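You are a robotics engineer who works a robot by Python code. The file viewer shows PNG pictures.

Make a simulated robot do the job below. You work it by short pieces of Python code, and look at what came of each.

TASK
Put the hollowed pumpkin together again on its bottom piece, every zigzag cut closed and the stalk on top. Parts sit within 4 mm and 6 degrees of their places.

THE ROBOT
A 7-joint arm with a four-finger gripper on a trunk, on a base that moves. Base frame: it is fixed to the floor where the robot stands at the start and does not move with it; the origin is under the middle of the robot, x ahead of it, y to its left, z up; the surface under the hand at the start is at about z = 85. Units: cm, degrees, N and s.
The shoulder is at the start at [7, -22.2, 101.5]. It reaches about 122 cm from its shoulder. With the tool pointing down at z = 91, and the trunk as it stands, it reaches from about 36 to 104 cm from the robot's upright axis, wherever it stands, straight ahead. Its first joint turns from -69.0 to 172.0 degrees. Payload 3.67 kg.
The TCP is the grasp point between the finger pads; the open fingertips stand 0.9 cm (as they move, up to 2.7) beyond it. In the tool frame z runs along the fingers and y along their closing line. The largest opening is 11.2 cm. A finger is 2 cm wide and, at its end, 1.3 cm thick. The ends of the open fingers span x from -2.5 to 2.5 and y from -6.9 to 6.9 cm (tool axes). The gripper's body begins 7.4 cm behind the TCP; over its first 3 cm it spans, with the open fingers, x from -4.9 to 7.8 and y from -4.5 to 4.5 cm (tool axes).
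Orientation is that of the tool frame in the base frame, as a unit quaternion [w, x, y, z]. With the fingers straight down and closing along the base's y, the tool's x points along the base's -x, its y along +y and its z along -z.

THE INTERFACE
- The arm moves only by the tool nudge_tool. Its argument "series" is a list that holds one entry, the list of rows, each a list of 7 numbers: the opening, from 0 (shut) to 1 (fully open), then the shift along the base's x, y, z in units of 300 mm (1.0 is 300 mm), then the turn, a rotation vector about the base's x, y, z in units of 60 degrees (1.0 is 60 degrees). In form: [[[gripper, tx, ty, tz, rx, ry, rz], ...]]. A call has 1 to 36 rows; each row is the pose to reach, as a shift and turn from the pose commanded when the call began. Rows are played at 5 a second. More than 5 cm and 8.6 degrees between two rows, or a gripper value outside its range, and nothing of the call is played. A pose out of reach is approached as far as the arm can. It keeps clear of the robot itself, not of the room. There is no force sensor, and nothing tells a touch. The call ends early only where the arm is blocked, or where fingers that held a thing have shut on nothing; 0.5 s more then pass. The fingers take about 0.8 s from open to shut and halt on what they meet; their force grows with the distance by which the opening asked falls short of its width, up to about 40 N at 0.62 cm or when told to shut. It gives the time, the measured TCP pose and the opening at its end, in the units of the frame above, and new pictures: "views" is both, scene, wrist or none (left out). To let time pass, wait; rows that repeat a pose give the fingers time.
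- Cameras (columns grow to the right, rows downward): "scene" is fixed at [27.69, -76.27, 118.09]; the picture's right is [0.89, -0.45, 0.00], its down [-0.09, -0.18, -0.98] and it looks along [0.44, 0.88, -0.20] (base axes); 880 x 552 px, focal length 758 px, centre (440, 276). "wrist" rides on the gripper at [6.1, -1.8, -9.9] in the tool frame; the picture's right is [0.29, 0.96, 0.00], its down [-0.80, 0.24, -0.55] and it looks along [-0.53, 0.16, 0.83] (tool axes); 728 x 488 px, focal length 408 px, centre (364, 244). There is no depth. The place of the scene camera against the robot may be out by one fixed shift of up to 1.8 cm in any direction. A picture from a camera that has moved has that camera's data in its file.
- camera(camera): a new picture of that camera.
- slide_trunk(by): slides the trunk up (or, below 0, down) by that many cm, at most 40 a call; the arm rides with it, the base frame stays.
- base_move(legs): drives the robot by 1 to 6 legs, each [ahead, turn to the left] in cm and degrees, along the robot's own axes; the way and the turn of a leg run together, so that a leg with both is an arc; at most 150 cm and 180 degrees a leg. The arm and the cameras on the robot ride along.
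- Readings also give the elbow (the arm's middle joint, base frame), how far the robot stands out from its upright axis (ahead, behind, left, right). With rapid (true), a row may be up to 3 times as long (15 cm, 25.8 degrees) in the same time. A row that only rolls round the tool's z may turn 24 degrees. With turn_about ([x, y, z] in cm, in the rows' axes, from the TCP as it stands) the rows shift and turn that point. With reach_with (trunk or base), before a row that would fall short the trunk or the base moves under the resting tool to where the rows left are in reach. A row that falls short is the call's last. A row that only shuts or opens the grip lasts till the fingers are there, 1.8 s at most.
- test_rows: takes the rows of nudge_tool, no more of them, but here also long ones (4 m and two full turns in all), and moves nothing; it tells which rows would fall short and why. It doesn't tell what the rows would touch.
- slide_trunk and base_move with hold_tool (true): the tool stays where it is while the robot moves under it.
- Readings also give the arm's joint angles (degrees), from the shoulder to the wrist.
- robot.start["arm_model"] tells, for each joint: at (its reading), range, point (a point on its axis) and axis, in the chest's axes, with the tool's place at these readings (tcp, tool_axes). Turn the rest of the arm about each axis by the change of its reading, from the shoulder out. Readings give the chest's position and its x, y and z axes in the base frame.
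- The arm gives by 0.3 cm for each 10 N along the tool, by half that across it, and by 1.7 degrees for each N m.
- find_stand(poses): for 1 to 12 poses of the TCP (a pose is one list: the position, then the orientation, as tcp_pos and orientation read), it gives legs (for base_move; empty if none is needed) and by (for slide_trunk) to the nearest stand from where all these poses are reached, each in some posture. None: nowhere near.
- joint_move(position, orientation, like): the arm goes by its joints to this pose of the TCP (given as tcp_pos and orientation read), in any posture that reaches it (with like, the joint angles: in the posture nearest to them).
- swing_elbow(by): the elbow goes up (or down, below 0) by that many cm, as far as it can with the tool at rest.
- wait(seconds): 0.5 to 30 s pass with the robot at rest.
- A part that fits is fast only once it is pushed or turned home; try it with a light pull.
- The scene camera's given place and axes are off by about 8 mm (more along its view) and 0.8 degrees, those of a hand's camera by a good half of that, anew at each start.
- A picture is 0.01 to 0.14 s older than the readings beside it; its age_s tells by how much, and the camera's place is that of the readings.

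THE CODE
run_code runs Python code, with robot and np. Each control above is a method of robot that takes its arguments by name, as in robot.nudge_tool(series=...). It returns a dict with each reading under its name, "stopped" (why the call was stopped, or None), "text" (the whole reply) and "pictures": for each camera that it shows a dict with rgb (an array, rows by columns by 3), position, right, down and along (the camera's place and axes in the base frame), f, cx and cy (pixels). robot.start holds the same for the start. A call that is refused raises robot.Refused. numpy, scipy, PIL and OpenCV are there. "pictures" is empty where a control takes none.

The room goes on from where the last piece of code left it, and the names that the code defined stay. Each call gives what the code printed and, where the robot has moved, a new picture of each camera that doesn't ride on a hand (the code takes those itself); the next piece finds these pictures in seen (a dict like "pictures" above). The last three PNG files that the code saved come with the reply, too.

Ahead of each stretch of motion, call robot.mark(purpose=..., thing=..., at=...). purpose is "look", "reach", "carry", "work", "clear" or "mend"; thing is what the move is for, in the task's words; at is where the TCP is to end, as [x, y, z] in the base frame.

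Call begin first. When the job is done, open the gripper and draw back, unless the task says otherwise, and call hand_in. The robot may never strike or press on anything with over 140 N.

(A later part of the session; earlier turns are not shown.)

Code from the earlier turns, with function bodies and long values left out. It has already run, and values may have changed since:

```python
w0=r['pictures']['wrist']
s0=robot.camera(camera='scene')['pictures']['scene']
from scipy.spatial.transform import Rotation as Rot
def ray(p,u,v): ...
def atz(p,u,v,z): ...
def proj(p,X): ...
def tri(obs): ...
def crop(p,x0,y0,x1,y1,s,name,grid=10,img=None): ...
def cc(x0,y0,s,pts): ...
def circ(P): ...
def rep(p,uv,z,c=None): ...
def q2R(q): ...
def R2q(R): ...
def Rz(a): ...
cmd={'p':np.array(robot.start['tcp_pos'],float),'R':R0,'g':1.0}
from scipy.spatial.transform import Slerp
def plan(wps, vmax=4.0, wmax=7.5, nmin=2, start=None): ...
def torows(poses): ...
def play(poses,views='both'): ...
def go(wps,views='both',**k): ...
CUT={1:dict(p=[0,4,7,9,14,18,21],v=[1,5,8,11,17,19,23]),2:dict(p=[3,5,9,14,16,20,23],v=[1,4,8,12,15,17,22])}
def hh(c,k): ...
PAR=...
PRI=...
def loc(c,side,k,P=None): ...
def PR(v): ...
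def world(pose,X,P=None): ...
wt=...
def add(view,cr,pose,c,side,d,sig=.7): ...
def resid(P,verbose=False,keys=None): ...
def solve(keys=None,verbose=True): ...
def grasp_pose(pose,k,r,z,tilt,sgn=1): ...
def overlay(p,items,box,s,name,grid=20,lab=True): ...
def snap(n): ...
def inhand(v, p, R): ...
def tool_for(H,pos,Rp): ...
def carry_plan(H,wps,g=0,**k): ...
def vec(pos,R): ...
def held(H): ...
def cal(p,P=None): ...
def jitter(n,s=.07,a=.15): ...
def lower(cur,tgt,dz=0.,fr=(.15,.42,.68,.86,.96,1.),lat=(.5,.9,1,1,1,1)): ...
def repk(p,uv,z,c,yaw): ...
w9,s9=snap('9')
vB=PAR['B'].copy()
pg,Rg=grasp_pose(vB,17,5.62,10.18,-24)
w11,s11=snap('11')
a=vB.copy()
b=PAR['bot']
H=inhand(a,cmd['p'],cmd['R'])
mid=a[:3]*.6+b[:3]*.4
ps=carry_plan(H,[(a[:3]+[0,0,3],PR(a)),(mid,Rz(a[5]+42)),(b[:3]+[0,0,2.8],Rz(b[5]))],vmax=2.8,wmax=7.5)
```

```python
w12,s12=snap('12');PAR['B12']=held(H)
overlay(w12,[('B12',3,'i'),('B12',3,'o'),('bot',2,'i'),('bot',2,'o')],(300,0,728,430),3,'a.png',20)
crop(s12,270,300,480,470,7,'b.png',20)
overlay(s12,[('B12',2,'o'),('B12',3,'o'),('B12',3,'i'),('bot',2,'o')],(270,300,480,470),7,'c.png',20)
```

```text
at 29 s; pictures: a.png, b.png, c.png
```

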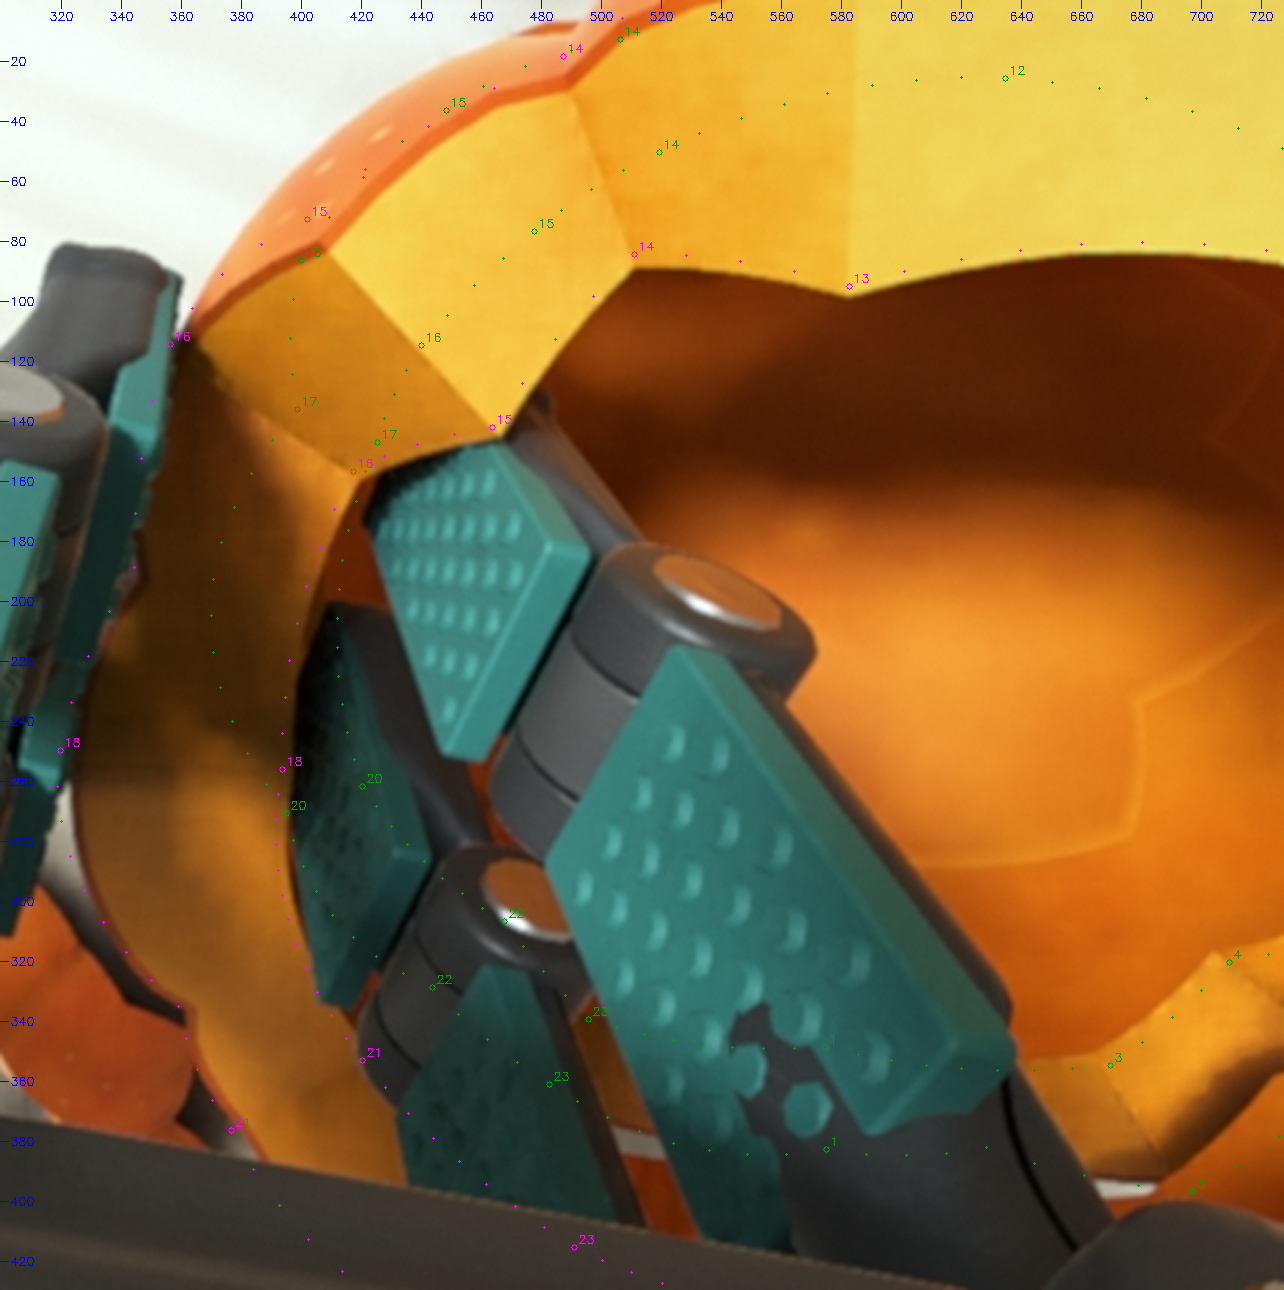

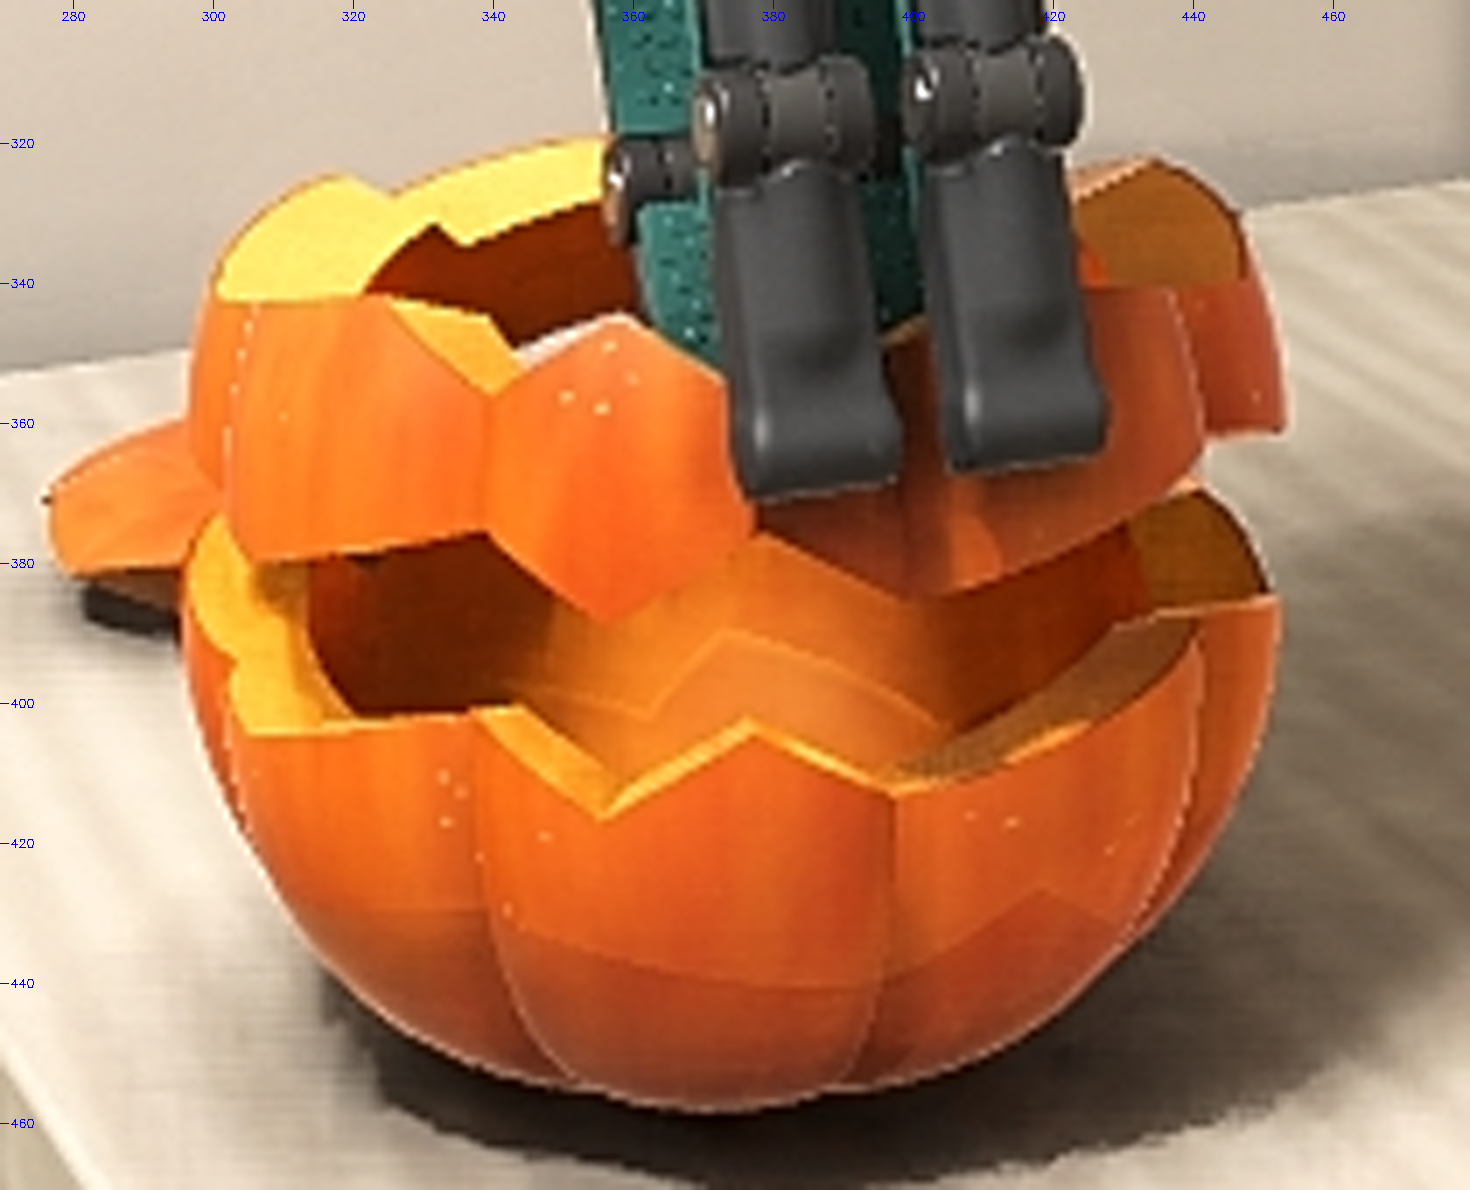

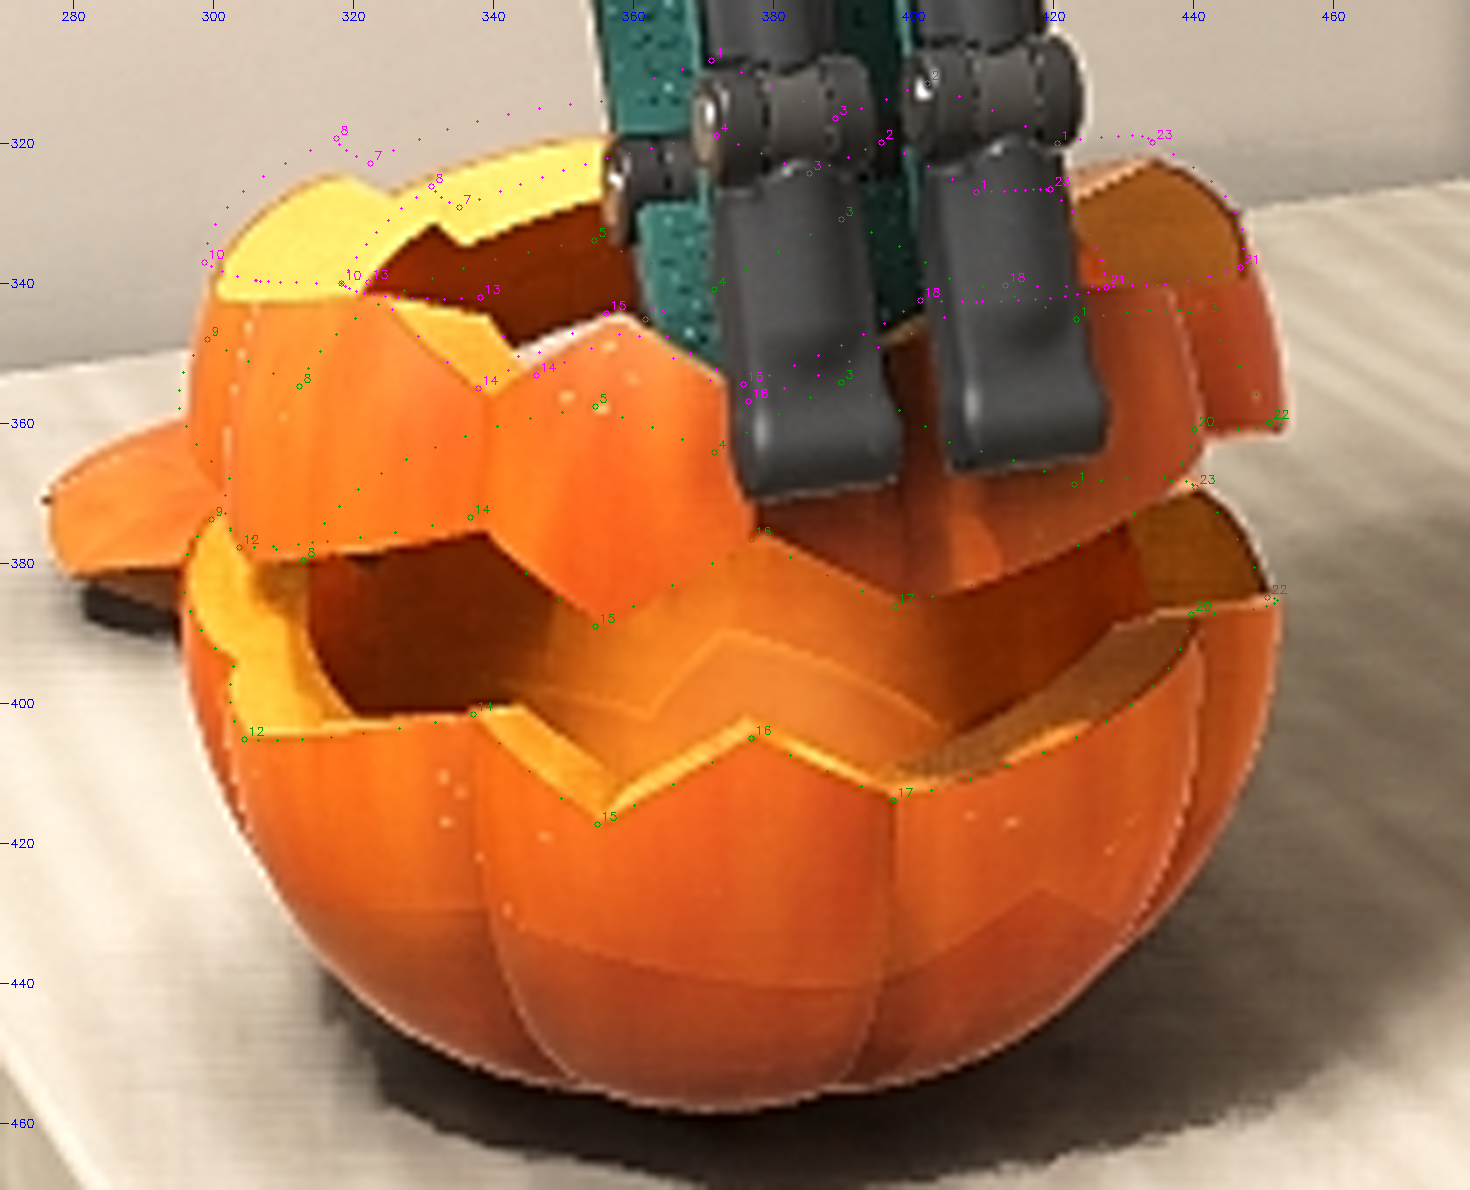

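```python
jitter('w12')
add('w12',(300,0,3),'B12',3,'i',{13:(849,298),14:(633,268),15:(502,438),16:(359,480)},1.)
add('w12',(300,0,3),'B12',3,'o',{14:(569,88),15:(324,247),20:(190,1005)},1.)
add('w12',(300,0,3),'bot',2,'i',{4:(1215,950),3:(1098,1052)},1.)
add('w12',(300,0,3),'bot',1,'i',{4:(1133,835),5:(1140,700)},1.5)
add('s12',(270,300,7),'B12',2,'o',{12:(250,563),14:(487,531),15:(607,623),16:(762,534),17:(905,603),20:(1205,437),22:(1283,431)})
add('s12',(270,300,7),'B12',3,'o',{8:(345,176),10:(215,290),13:(380,296),14:(492,395),15:(620,317),21:(1246,280),23:(1158,161)})
add('s12',(270,300,7),'B12',3,'i',{8:(437,224),7:(463,246),13:(487,316)})
add('s12',(270,300,7),'bot',2,'o',{12:(250,735),14:(478,708),15:(603,820),16:(755,734),17:(895,797),20:(1197,612)})
solve(verbose=['B12'])
```

```text
w12 B12 3 i rms 0.56 {}
w12 B12 3 o rms 0.82 {}
s12 B12 2 o rms 0.49 {}
s12 B12 3 o rms 0.26 {}
s12 B12 3 i rms 0.34 {}
cut1 [4.85 3.07 5.66 4.07 7.46 3.26 7.94 4.61 0.56 0.05] +- [0.02 0.08 0.02 0.08 0.03 0.09 0.03 0.08 0.03 0.04]
cut2 [6.37 6.13 6.35 7.12 8.15 6.3  8.12 7.52 0.57 0.09] +- [0.02 0.08 0.02 0.07 0.03 0.08 0.03 0.08 0.02 0.02]
bot [54.65 -6.29 85.   -0.19 -0.01 10.55] +- [0.05 0.05 0.01 0.18 0.18 0.14]
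A [ 77.44   0.47  81.88  -0.06   0.05 145.04] +- [0.06 0.05 0.05 0.17 0.16 0.14]
wc [-0.49  0.36  0.48 -0.44 -0.07  0.3 ] +- [0.04 0.03 0.04 0.12 0.12 0.12]
sc [-0.13 -0.45 -1.59  0.11 -0.18 -0.13] +- [0.2  0.17 0.22 0.1  0.12 0.12]
stalk [55.02 15.94 90.78] +- [0.07 0.07 0.09]
A4 [ 69.83   0.24  81.84   0.1    0.26 161.49] +- [0.06 0.06 0.06 0.31 0.29 0.19]
A6 [ 69.93  -0.07  81.86  -0.22   0.12 161.01] +- [0.09 0.09 0.09 0.22 0.23 0.2 ]
A7 [54.91 -6.37 87.95  0.05  0.02 10.64] +- [0.04 0.05 0.03 0.15 0.16 0.16]
dw0 [-0.01 -0.04 -0.01 -0.14  0.07  0.02] +- [0.06 0.07 0.07 0.13 0.11 0.11]
dw1 [-0.02 -0.01  0.02 -0.07  0.06  0.04] +- [0.05 0.06 0.06 0.11 0.1  0.09]
dw2 [-0.   -0.05  0.    0.03  0.02 -0.07] +- [0.05 0.06 0.05 0.1  0.11 0.09]
dw4 [-0.02  0.03 -0.02  0.05 -0.02 -0.02] +- [0.05 0.06 0.05 0.11 0.13 0.1 ]
dw6 [-0. -0. -0. -0.  0.  0.] +- [0.07 0.07 0.07 0.15 0.15 0.15]
dw7 [-0.01  0.01 -0.1  -0.03  0.09 -0.03] +- [0.05 0.05 0.05 0.13 0.13 0.11]
dw3b [ 0.06  0.02  0.02  0.01 -0.06  0.04] +- [0.06 0.05 0.06 0.14 0.14 0.15]
dw5 [-0. -0.  0. -0. -0.  0.] +- [0.07 0.07 0.07 0.15 0.15 0.15]
B [ 75.33  19.51  78.8    0.15  -0.07 280.57] +- [0.07 0.08 0.06 0.2  0.19 0.15]
cut3 [ 5.71  8.9   5.13  9.65  7.68  9.29  7.23 10.38  0.44  0.12] +- [0.02 0.08 0.02 0.08 0.02 0.08 0.02 0.08 0.02 0.02]
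C [ 76.64 -19.32  76.12   0.46  -0.37  83.34] +- [0.09 0.11 0.07 0.41 0.32 0.26]
dw9 [ 0.01 -0.01  0.02 -0.02 -0.02 -0.04] +- [0.06 0.06 0.05 0.13 0.13 0.11]
B12 [54.84 -6.53 87.4  -2.88  0.22 10.69] +- [0.06 0.08 0.04 0.3  0.23 0.21]
dw12 [-0.    0.05  0.05  0.1  -0.02  0.03] +- [0.05 0.06 0.06 0.13 0.13 0.12]
at 29 s; pictures: none, as the robot has not moved
```

```python
t=PAR['bot'].copy()
ps=lower(PAR['B12'],t,-0.03,fr=(.08,.3,.6,.83,.95,1.))
robot.mark(purpose='carry',thing='second ring of the pumpkin',at=ps[-1][0].tolist())
r=play(ps,'none')
```

```text
log 13 rows 6 stopped None tcp [54.18, -12.18, 95.15] err [ 0.16 -0.05 -0.14] [0.19 0.11 0.08] w 2.6 q [126.8, 35.5, 67.8, 124.7, 113.3, 96.0, -95.5] elbow [43.18, -49.65, 126.71]
at 30 s; pictures: scene
```

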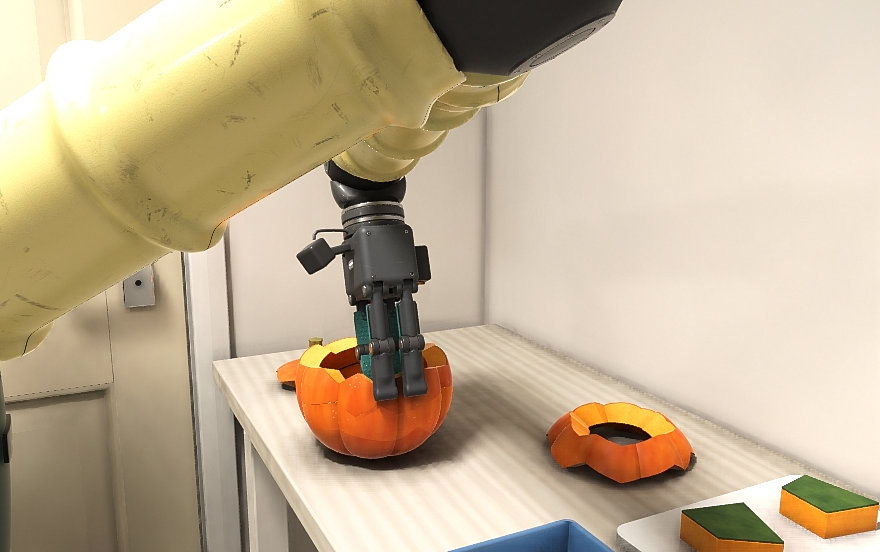

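```python
w13,s13=snap('13')
crop(w13,0,0,728,488,2,'a.png',50)
crop(s13,270,320,480,470,7,'b.png',20)
overlay(s13,[('bot',1,'o'),('bot',3,'i'),('bot',3,'o')],(270,320,480,470),7,'c.png',20)
```

```text
at 30 s; pictures: a.png, b.png, c.png
```

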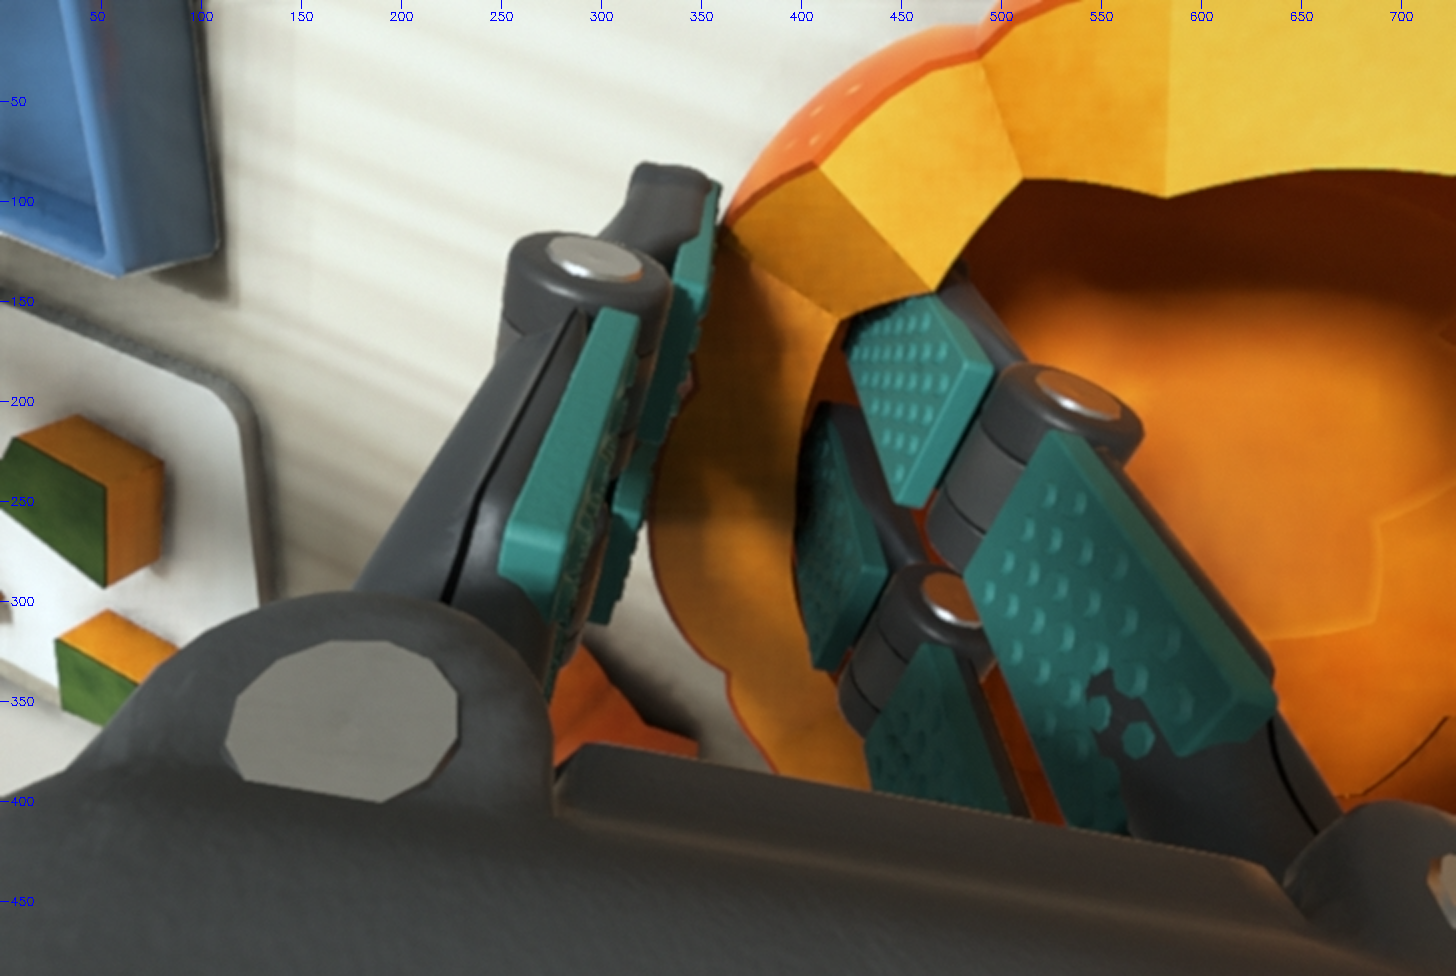

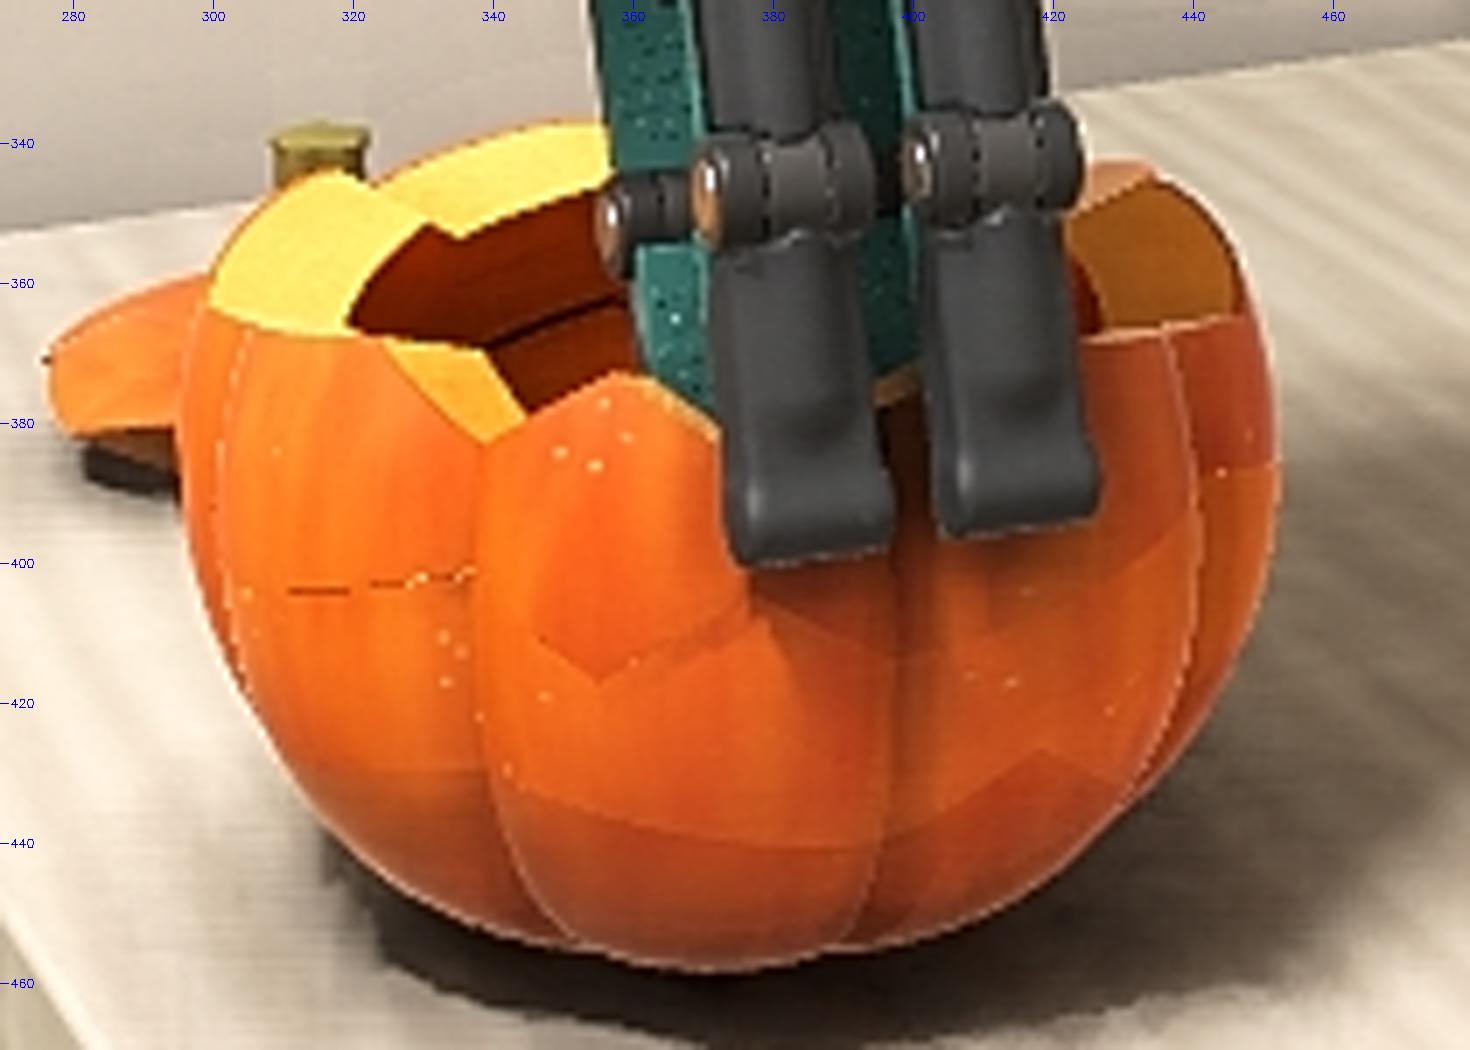

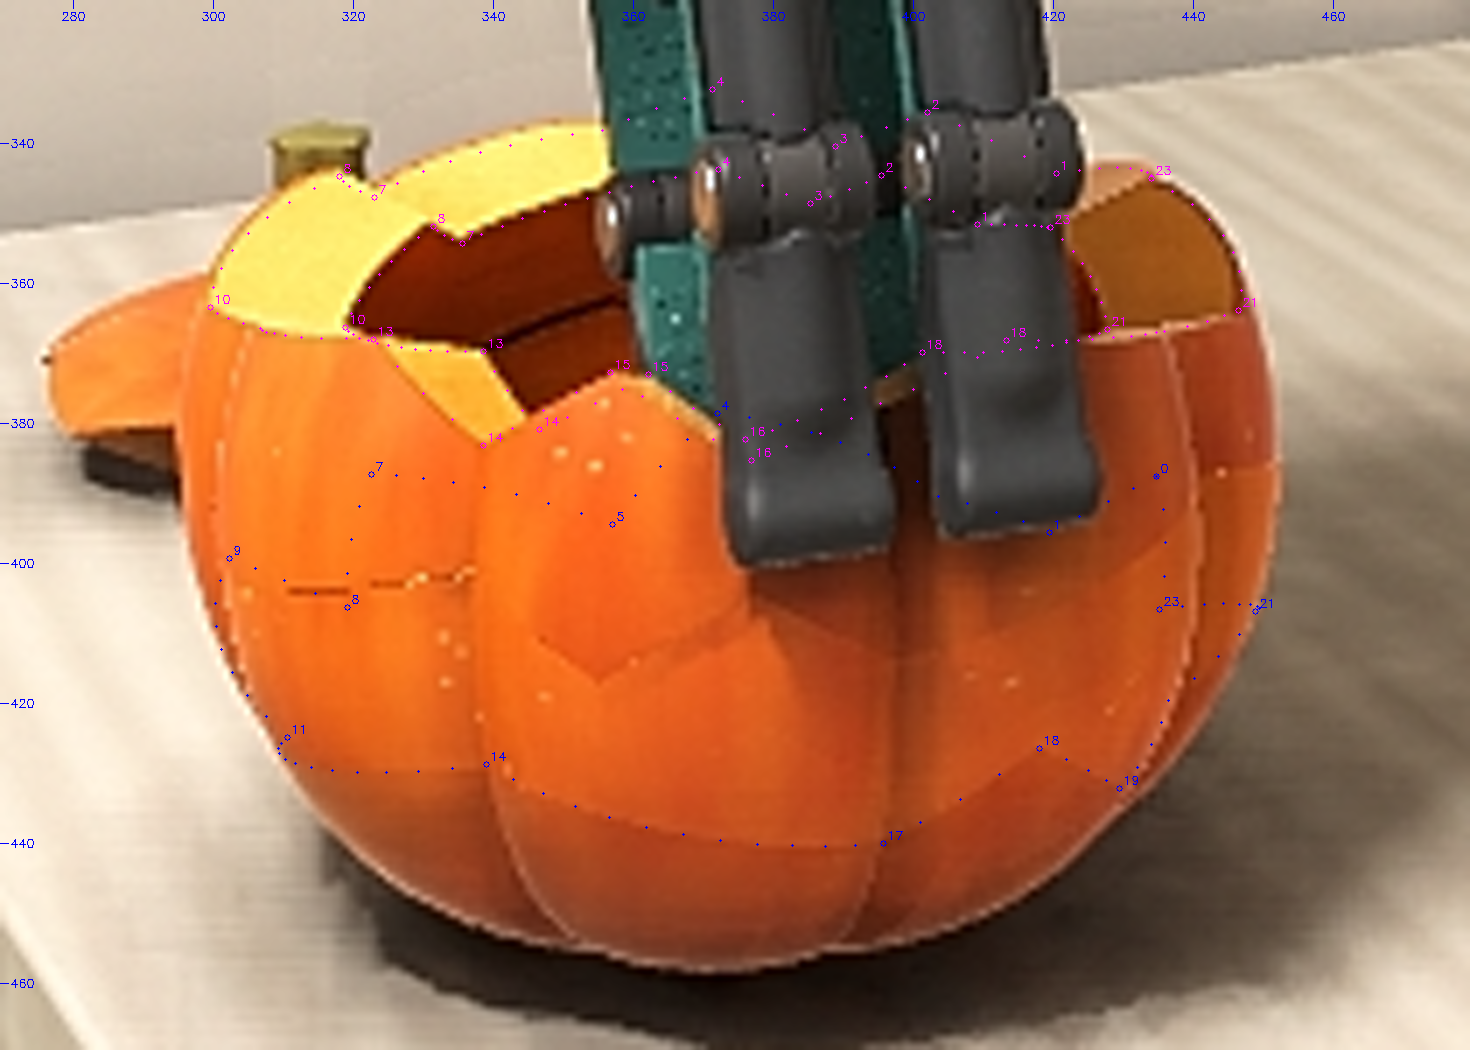

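```python
CUT[4]=dict(p=[0,4,8,11,14,18,21],v=[2,7,10,12,16,19,23])
PAR['cut4']=np.array([3.7,10.7,3,11.1,5.6,12,4.7,12.6,.3,.2])
add('w4',(0,10,4),'C',4,'i',{2:(332,695),0:(322,830),23:(370,888),21:(248,955),19:(158,1003),18:(62,976),4:(160,615)})
add('w4',(0,10,4),'C',4,'o',{2:(465,700),0:(470,935),23:(510,992),19:(178,1203),4:(185,548)})
add('w3b',(0,0,4),'C',4,'o',{2:(220,260),0:(248,732),23:(355,875)},1.2)
add('w3b',(0,0,4),'C',4,'i',{23:(107,680)},1.2)
add('w2',(0,0,5),'C',4,'o',{8:(182,190),7:(282,87)})
add('w2',(0,0,5),'C',4,'i',{8:(360,340),7:(413,286),10:(238,358)})
add('s0',(535,390,9),'C',4,'o',{23:(622,138),10:(780,503),8:(545,395),7:(402,412),11:(908,482)})
add('s0',(535,390,9),'C',4,'i',{23:(652,288),21:(810,295),19:(960,345)})
PAR['L']=np.array([55,16,74.3,0,0,165.]);PRI['L']=(PAR['L'].copy(),np.array([9,9,9,.7,.7,99]))
add('w0',(140,0,4),'L',4,'o',{7:(305,195),8:(338,270),11:(415,432),18:(748,402),19:(800,350),23:(722,90),0:(655,65),16:(690,498)})
solve(['C','cut4','L','dw4','dw3b','dw2'],['C','L'])
overlay(s0,[('C',4,'o'),('C',4,'i')],(535,390,705,495),9,'a.png')
overlay(w0,[('L',4,'o')],(200,0,360,140),7,'b.png')
overlay(w9,[('L',4,'o')],(70,0,250,205),5,'c.png')
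```

```text
s0 C 3 o rms 0.34 {}
w2 C 3 o rms 0.70 {}
w3b C 3 o rms 0.41 {}
w4 C 3 o rms 1.05 {5: [1.3, 1.5]}
w4 C 4 i rms 0.53 {}
w4 C 4 o rms 0.76 {}
w3b C 4 o rms 0.85 {0: [1.1, 1.7]}
w3b C 4 i rms 0.38 {}
w2 C 4 o rms 0.47 {}
w2 C 4 i rms 0.38 {}
s0 C 4 o rms 1.43 {11: [-1.6, -3.9]}
s0 C 4 i rms 0.68 {}
w0 L 4 o rms 0.59 {}
C [ 76.6  -19.43  76.12   0.19  -0.29  83.1 ] +- [0.06 0.07 0.03 0.23 0.21 0.13]
cut4 [ 3.46 10.84  2.91 11.07  5.61 12.15  4.94 12.64  0.18  0.19] +- [0.02 0.04 0.02 0.04 0.03 0.04 0.02 0.04 0.02 0.04]
L [ 54.88  16.09  75.26   0.08  -0.29 164.4 ] +- [0.17 0.14 0.23 0.63 0.69 0.27]
dw4 [-0.05 -0.01  0.01  0.05  0.05 -0.03] +- [0.05 0.05 0.06 0.13 0.12 0.12]
dw3b [ 0.06 -0.    0.04 -0.06 -0.04  0.04] +- [0.05 0.05 0.06 0.14 0.14 0.14]
dw2 [ 0.02 -0.09 -0.15 -0.05  0.02 -0.06] +- [0.06 0.07 0.08 0.12 0.11 0.13]
at 30 s; pictures: a.png, b.png, c.png
```

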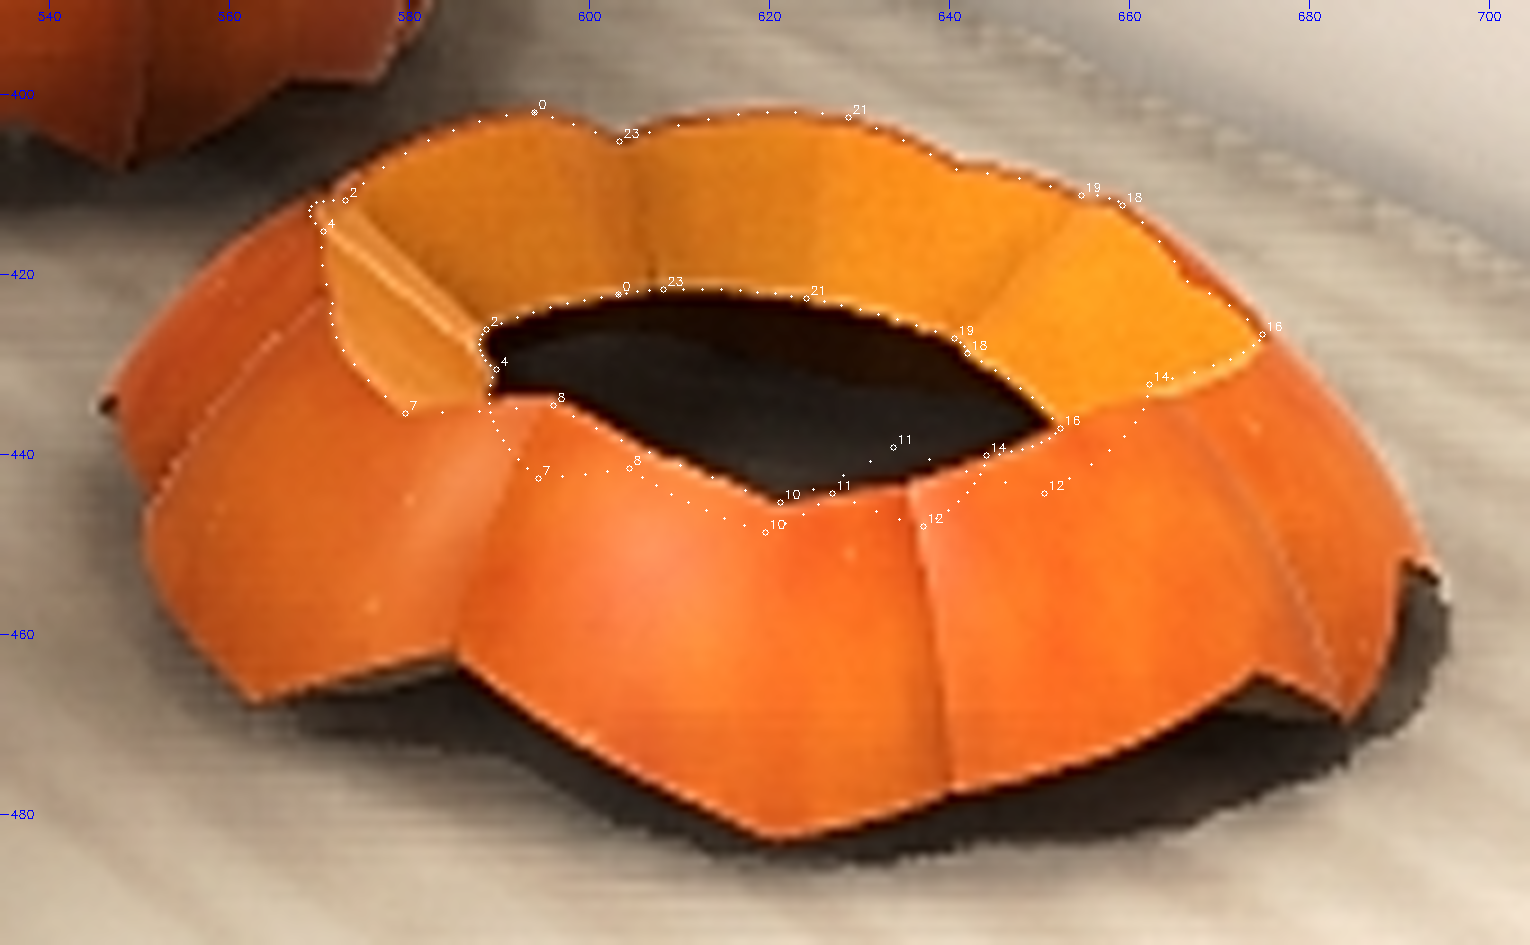

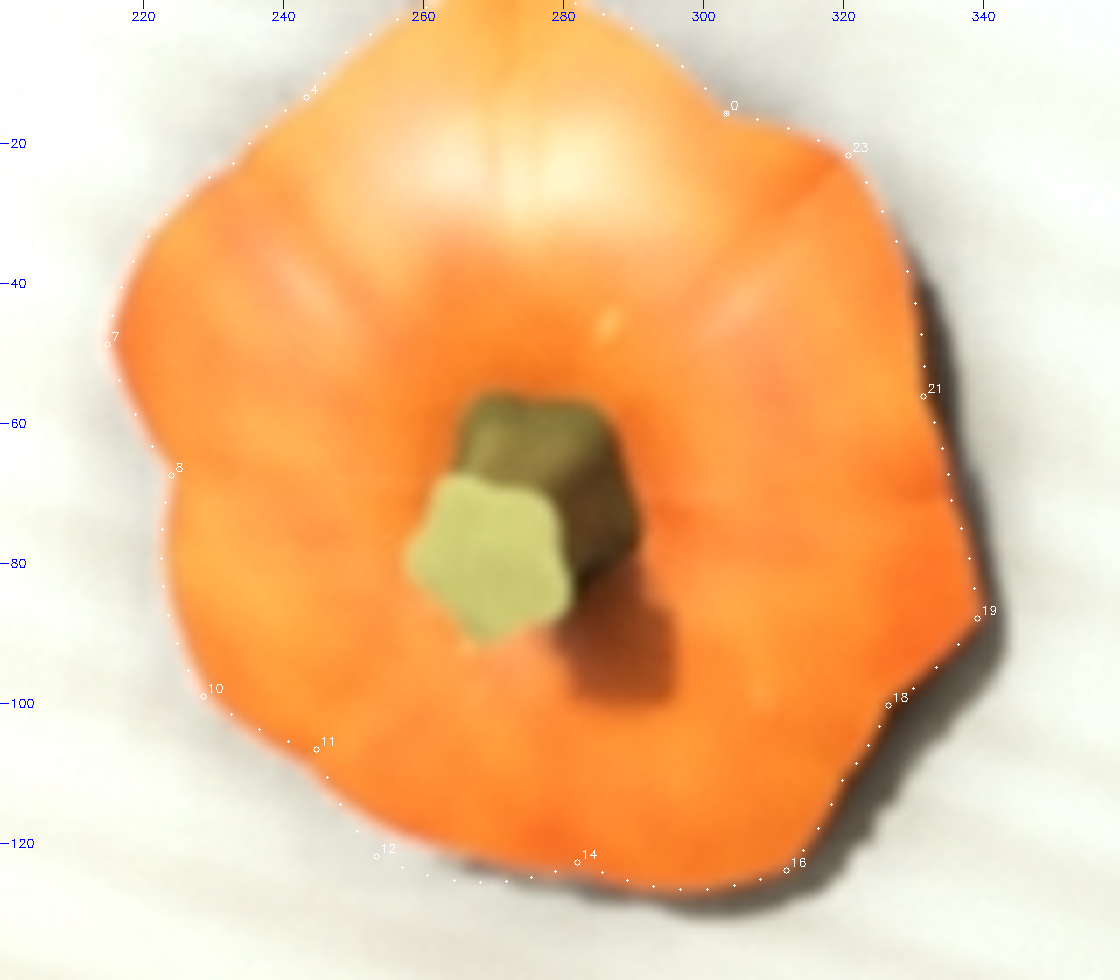

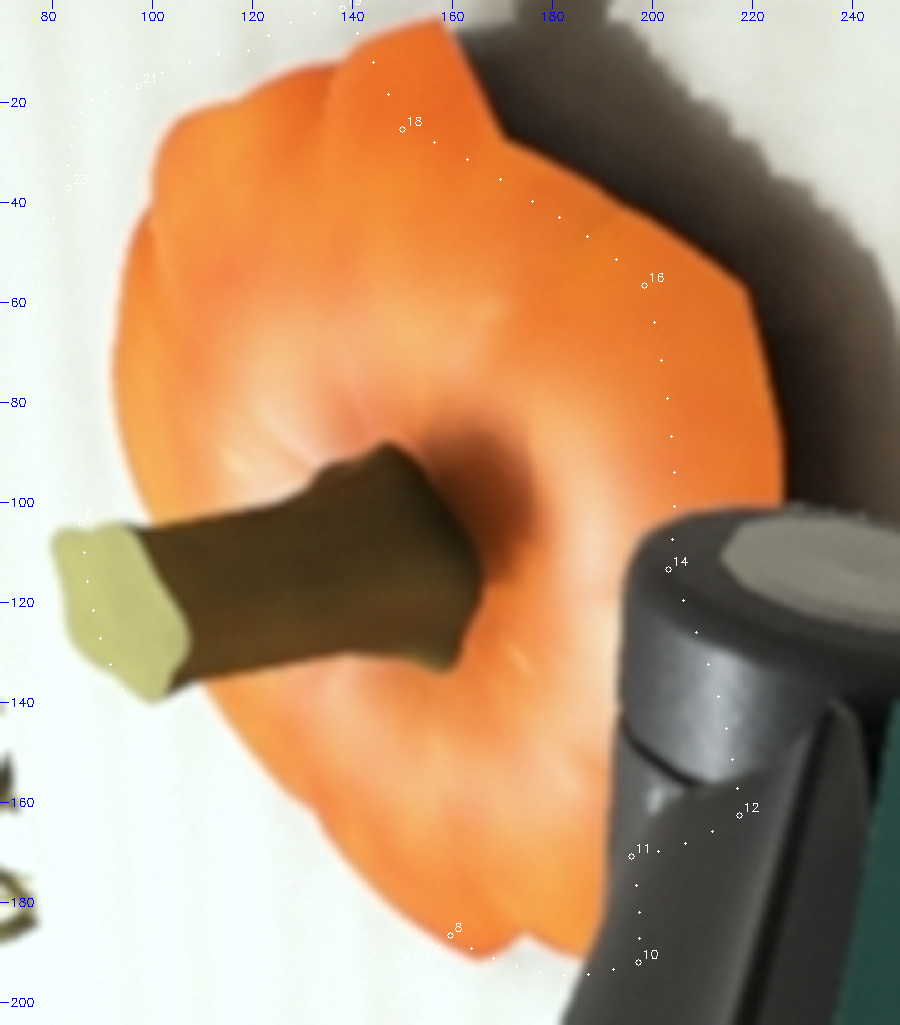

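```python
CUT[4]=dict(p=[0,4,8,14,18,21],v=[2,7,10,16,19,23])
add('w9',(70,0,5),'L',4,'o',{19:(438,17),18:(505,137),16:(748,288),8:(526,934),7:(482,962)},1.)
add('s0',(265,330,12),'L',4,'o',{7:(775,665),8:(870,580),10:(1098,560),4:(398,603),2:(178,628)})
add('s0',(535,390,9),'C',4,'o',{16:(1265,345),14:(1150,395)})
solve(verbose=['C','L'])
ct=cal(wt)
for w,uv in((6.14,(299.5,75)),(5.1,(316.5,78)),(4.61,(325,81))):
    d=ray(ct,*uv);print('tip',w,(ct['position']+d*(2.5-ct['position'][0])/d[0]).round(2))
```

```text
s0 C 3 o rms 0.40 {}
w2 C 3 o rms 0.86 {}
w3b C 3 o rms 0.89 {}
w4 C 3 o rms 0.81 {}
w4 C 4 i rms 0.61 {}
w4 C 4 o rms 0.93 {23: [1.2, 1.9]}
w3b C 4 o rms 1.33 {0: [2.2, 2.3]}
w3b C 4 i rms 0.45 {}
w2 C 4 o rms 0.36 {}
w2 C 4 i rms 0.39 {}
s0 C 4 o rms 0.53 {}
s0 C 4 i rms 0.65 {}
w0 L 4 o rms 0.59 {}
w9 L 4 o rms 0.97 {}
s0 L 4 o rms 0.46 {}
s0 C 4 o rms 1.02 {}
cut1 [4.86 3.04 5.67 4.04 7.48 3.22 7.96 4.57 0.56 0.05] +- [0.01 0.08 0.02 0.07 0.03 0.08 0.03 0.07 0.03 0.04]
cut2 [6.38 6.1  6.36 7.09 8.17 6.27 8.13 7.49 0.57 0.09] +- [0.02 0.07 0.02 0.07 0.02 0.07 0.03 0.07 0.02 0.02]
bot [54.64 -6.3  85.   -0.12  0.04 10.56] +- [0.05 0.05 0.01 0.17 0.18 0.14]
A [ 77.47   0.47  81.86  -0.02   0.1  145.04] +- [0.06 0.05 0.05 0.17 0.16 0.14]
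wc [-0.49  0.36  0.48 -0.42 -0.05  0.29] +- [0.03 0.03 0.04 0.11 0.11 0.11]
sc [-0.04 -0.39 -1.82  0.14 -0.22 -0.03] +- [0.19 0.16 0.19 0.1  0.12 0.11]
stalk [55.03 15.95 90.78] +- [0.07 0.07 0.09]
A4 [ 69.81   0.24  81.84   0.08   0.31 161.43] +- [0.06 0.05 0.06 0.3  0.28 0.19]
A6 [ 69.93  -0.05  81.87  -0.22   0.14 161.03] +- [0.09 0.09 0.09 0.22 0.23 0.2 ]
A7 [54.9  -6.38 87.96  0.09  0.05 10.65] +- [0.04 0.05 0.03 0.15 0.16 0.15]
dw0 [ 0.   -0.04 -0.05 -0.13  0.04  0.03] +- [0.06 0.07 0.07 0.12 0.1  0.1 ]
dw1 [-0.03 -0.01  0.04 -0.07  0.08  0.02] +- [0.05 0.06 0.06 0.11 0.1  0.09]
dw2 [ 0.   -0.08 -0.01  0.07 -0.   -0.08] +- [0.05 0.06 0.04 0.1  0.11 0.09]
dw4 [-0.03  0.04 -0.01  0.03  0.01 -0.1 ] +- [0.05 0.05 0.04 0.1  0.12 0.09]
dw6 [ 0. -0.  0.  0. -0.  0.] +- [0.07 0.07 0.07 0.15 0.15 0.15]
dw7 [-0.01  0.01 -0.1  -0.01  0.13 -0.04] +- [0.05 0.05 0.05 0.13 0.14 0.11]
dw3b [ 0.09  0.02  0.03 -0.05 -0.04  0.06] +- [0.06 0.05 0.06 0.14 0.14 0.14]
dw5 [ 0.  0.  0. -0.  0. -0.] +- [0.07 0.07 0.07 0.15 0.15 0.15]
B [ 75.33  19.54  78.8    0.2    0.03 280.61] +- [0.07 0.08 0.06 0.2  0.19 0.15]
cut3 [ 5.73  8.88  5.14  9.62  7.69  9.27  7.25 10.35  0.44  0.12] +- [0.02 0.08 0.02 0.08 0.02 0.07 0.02 0.07 0.02 0.02]
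C [ 76.61 -19.46  76.04   0.21  -0.05  83.  ] +- [0.08 0.09 0.07 0.24 0.22 0.15]
dw9 [ 0.01  0.01  0.04  0.   -0.07  0.02] +- [0.06 0.06 0.05 0.13 0.13 0.11]
B12 [54.83 -6.53 87.4  -2.81  0.28 10.71] +- [0.06 0.07 0.04 0.3  0.23 0.21]
dw12 [-0.01  0.04  0.05  0.09  0.    0.03] +- [0.05 0.06 0.06 0.13 0.13 0.12]
cut4 [ 3.49 10.84  2.93 11.07  5.7  12.14  5.01 12.66  0.23  0.16] +- [0.02 0.08 0.02 0.08 0.02 0.08 0.02 0.08 0.02 0.03]
L [ 55.05  16.01  74.16   0.17   0.06 164.56] +- [0.12 0.11 0.07 0.35 0.47 0.24]
tip 6.14 [ 2.5  -3.09  2.27]
tip 5.1 [ 2.5  -2.62  2.51]
tip 4.61 [ 2.5  -2.37  2.46]
at 30 s; pictures: none, as the robot has not moved
```

```python
vC=PAR['C'].copy();vC[3:5]=0
pg,Rg=grasp_pose(vC,12.4,4.66,11.86,-3)
p0,Rc=cmd['p'].copy(),cmd['R']
pre=pg+[0,0,6.5]
m=(p0+pre)/2;m[2]=101.5;m[0]+=1
ps=plan([(p0-Rc.apply([0,0,5.5]),Rc,.42),(m,Slerp([0,1],Rot.concatenate([Rc,Rg]))(.6),.6),(pre,Rg,.71)],vmax=3.0,start=dict(cmd,g=.42))
print(pg,pre,robot.test_rows(series=[torows(ps+[(pg,Rg,.7)])])['text'])
robot.mark(purpose='clear',thing='second ring of the pumpkin',at=p0.tolist())
r=play([(p0,Rc,.42)],'none')
robot.mark(purpose='reach',thing='third ring of the pumpkin',at=pg.tolist())
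r=play(ps,'none')
```

```text
[ 76.5269885  -24.11932521  87.89743964] [ 76.5269885  -24.11932521  94.39743964] every row is in reach
log 14 rows 1 stopped None tcp [54.04, -12.07, 95.07] err [ 0.02  0.06 -0.22] [0.19 0.11 0.08] w 4.75 q [126.8, 35.4, 67.8, 124.7, 113.3, 95.9, -95.5] elbow [43.28, -49.41, 126.86]
log 15 rows 14 stopped None tcp [76.5, -24.0, 94.32] err [-0.03  0.12 -0.08] [-0.09 -0.14  0.09] w 8.01 q [117.5, 45.1, 68.7, 98.1, 106.6, 88.7, -130.1] elbow [42.51, -56.71, 118.29]
at 35 s; pictures: scene
```

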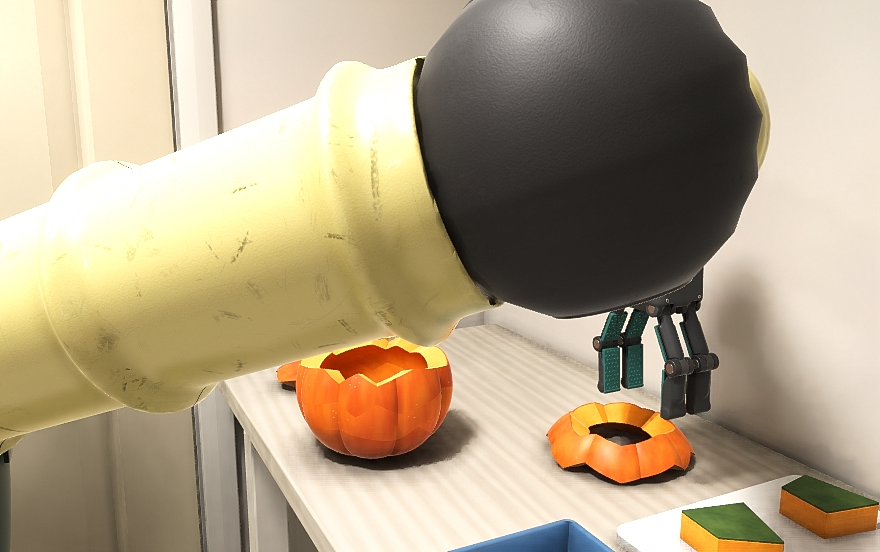

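```python
w14,s14=snap('14')
overlay(w14,[('C',3,'o'),('C',4,'i'),('C',4,'o')],(150,0,650,340),3,'a.png',20)
overlay(s14,[('bot',3,'i'),('bot',3,'o')],(270,320,480,470),7,'c.png',20)
```

```text
at 35 s; pictures: a.png, c.png
```

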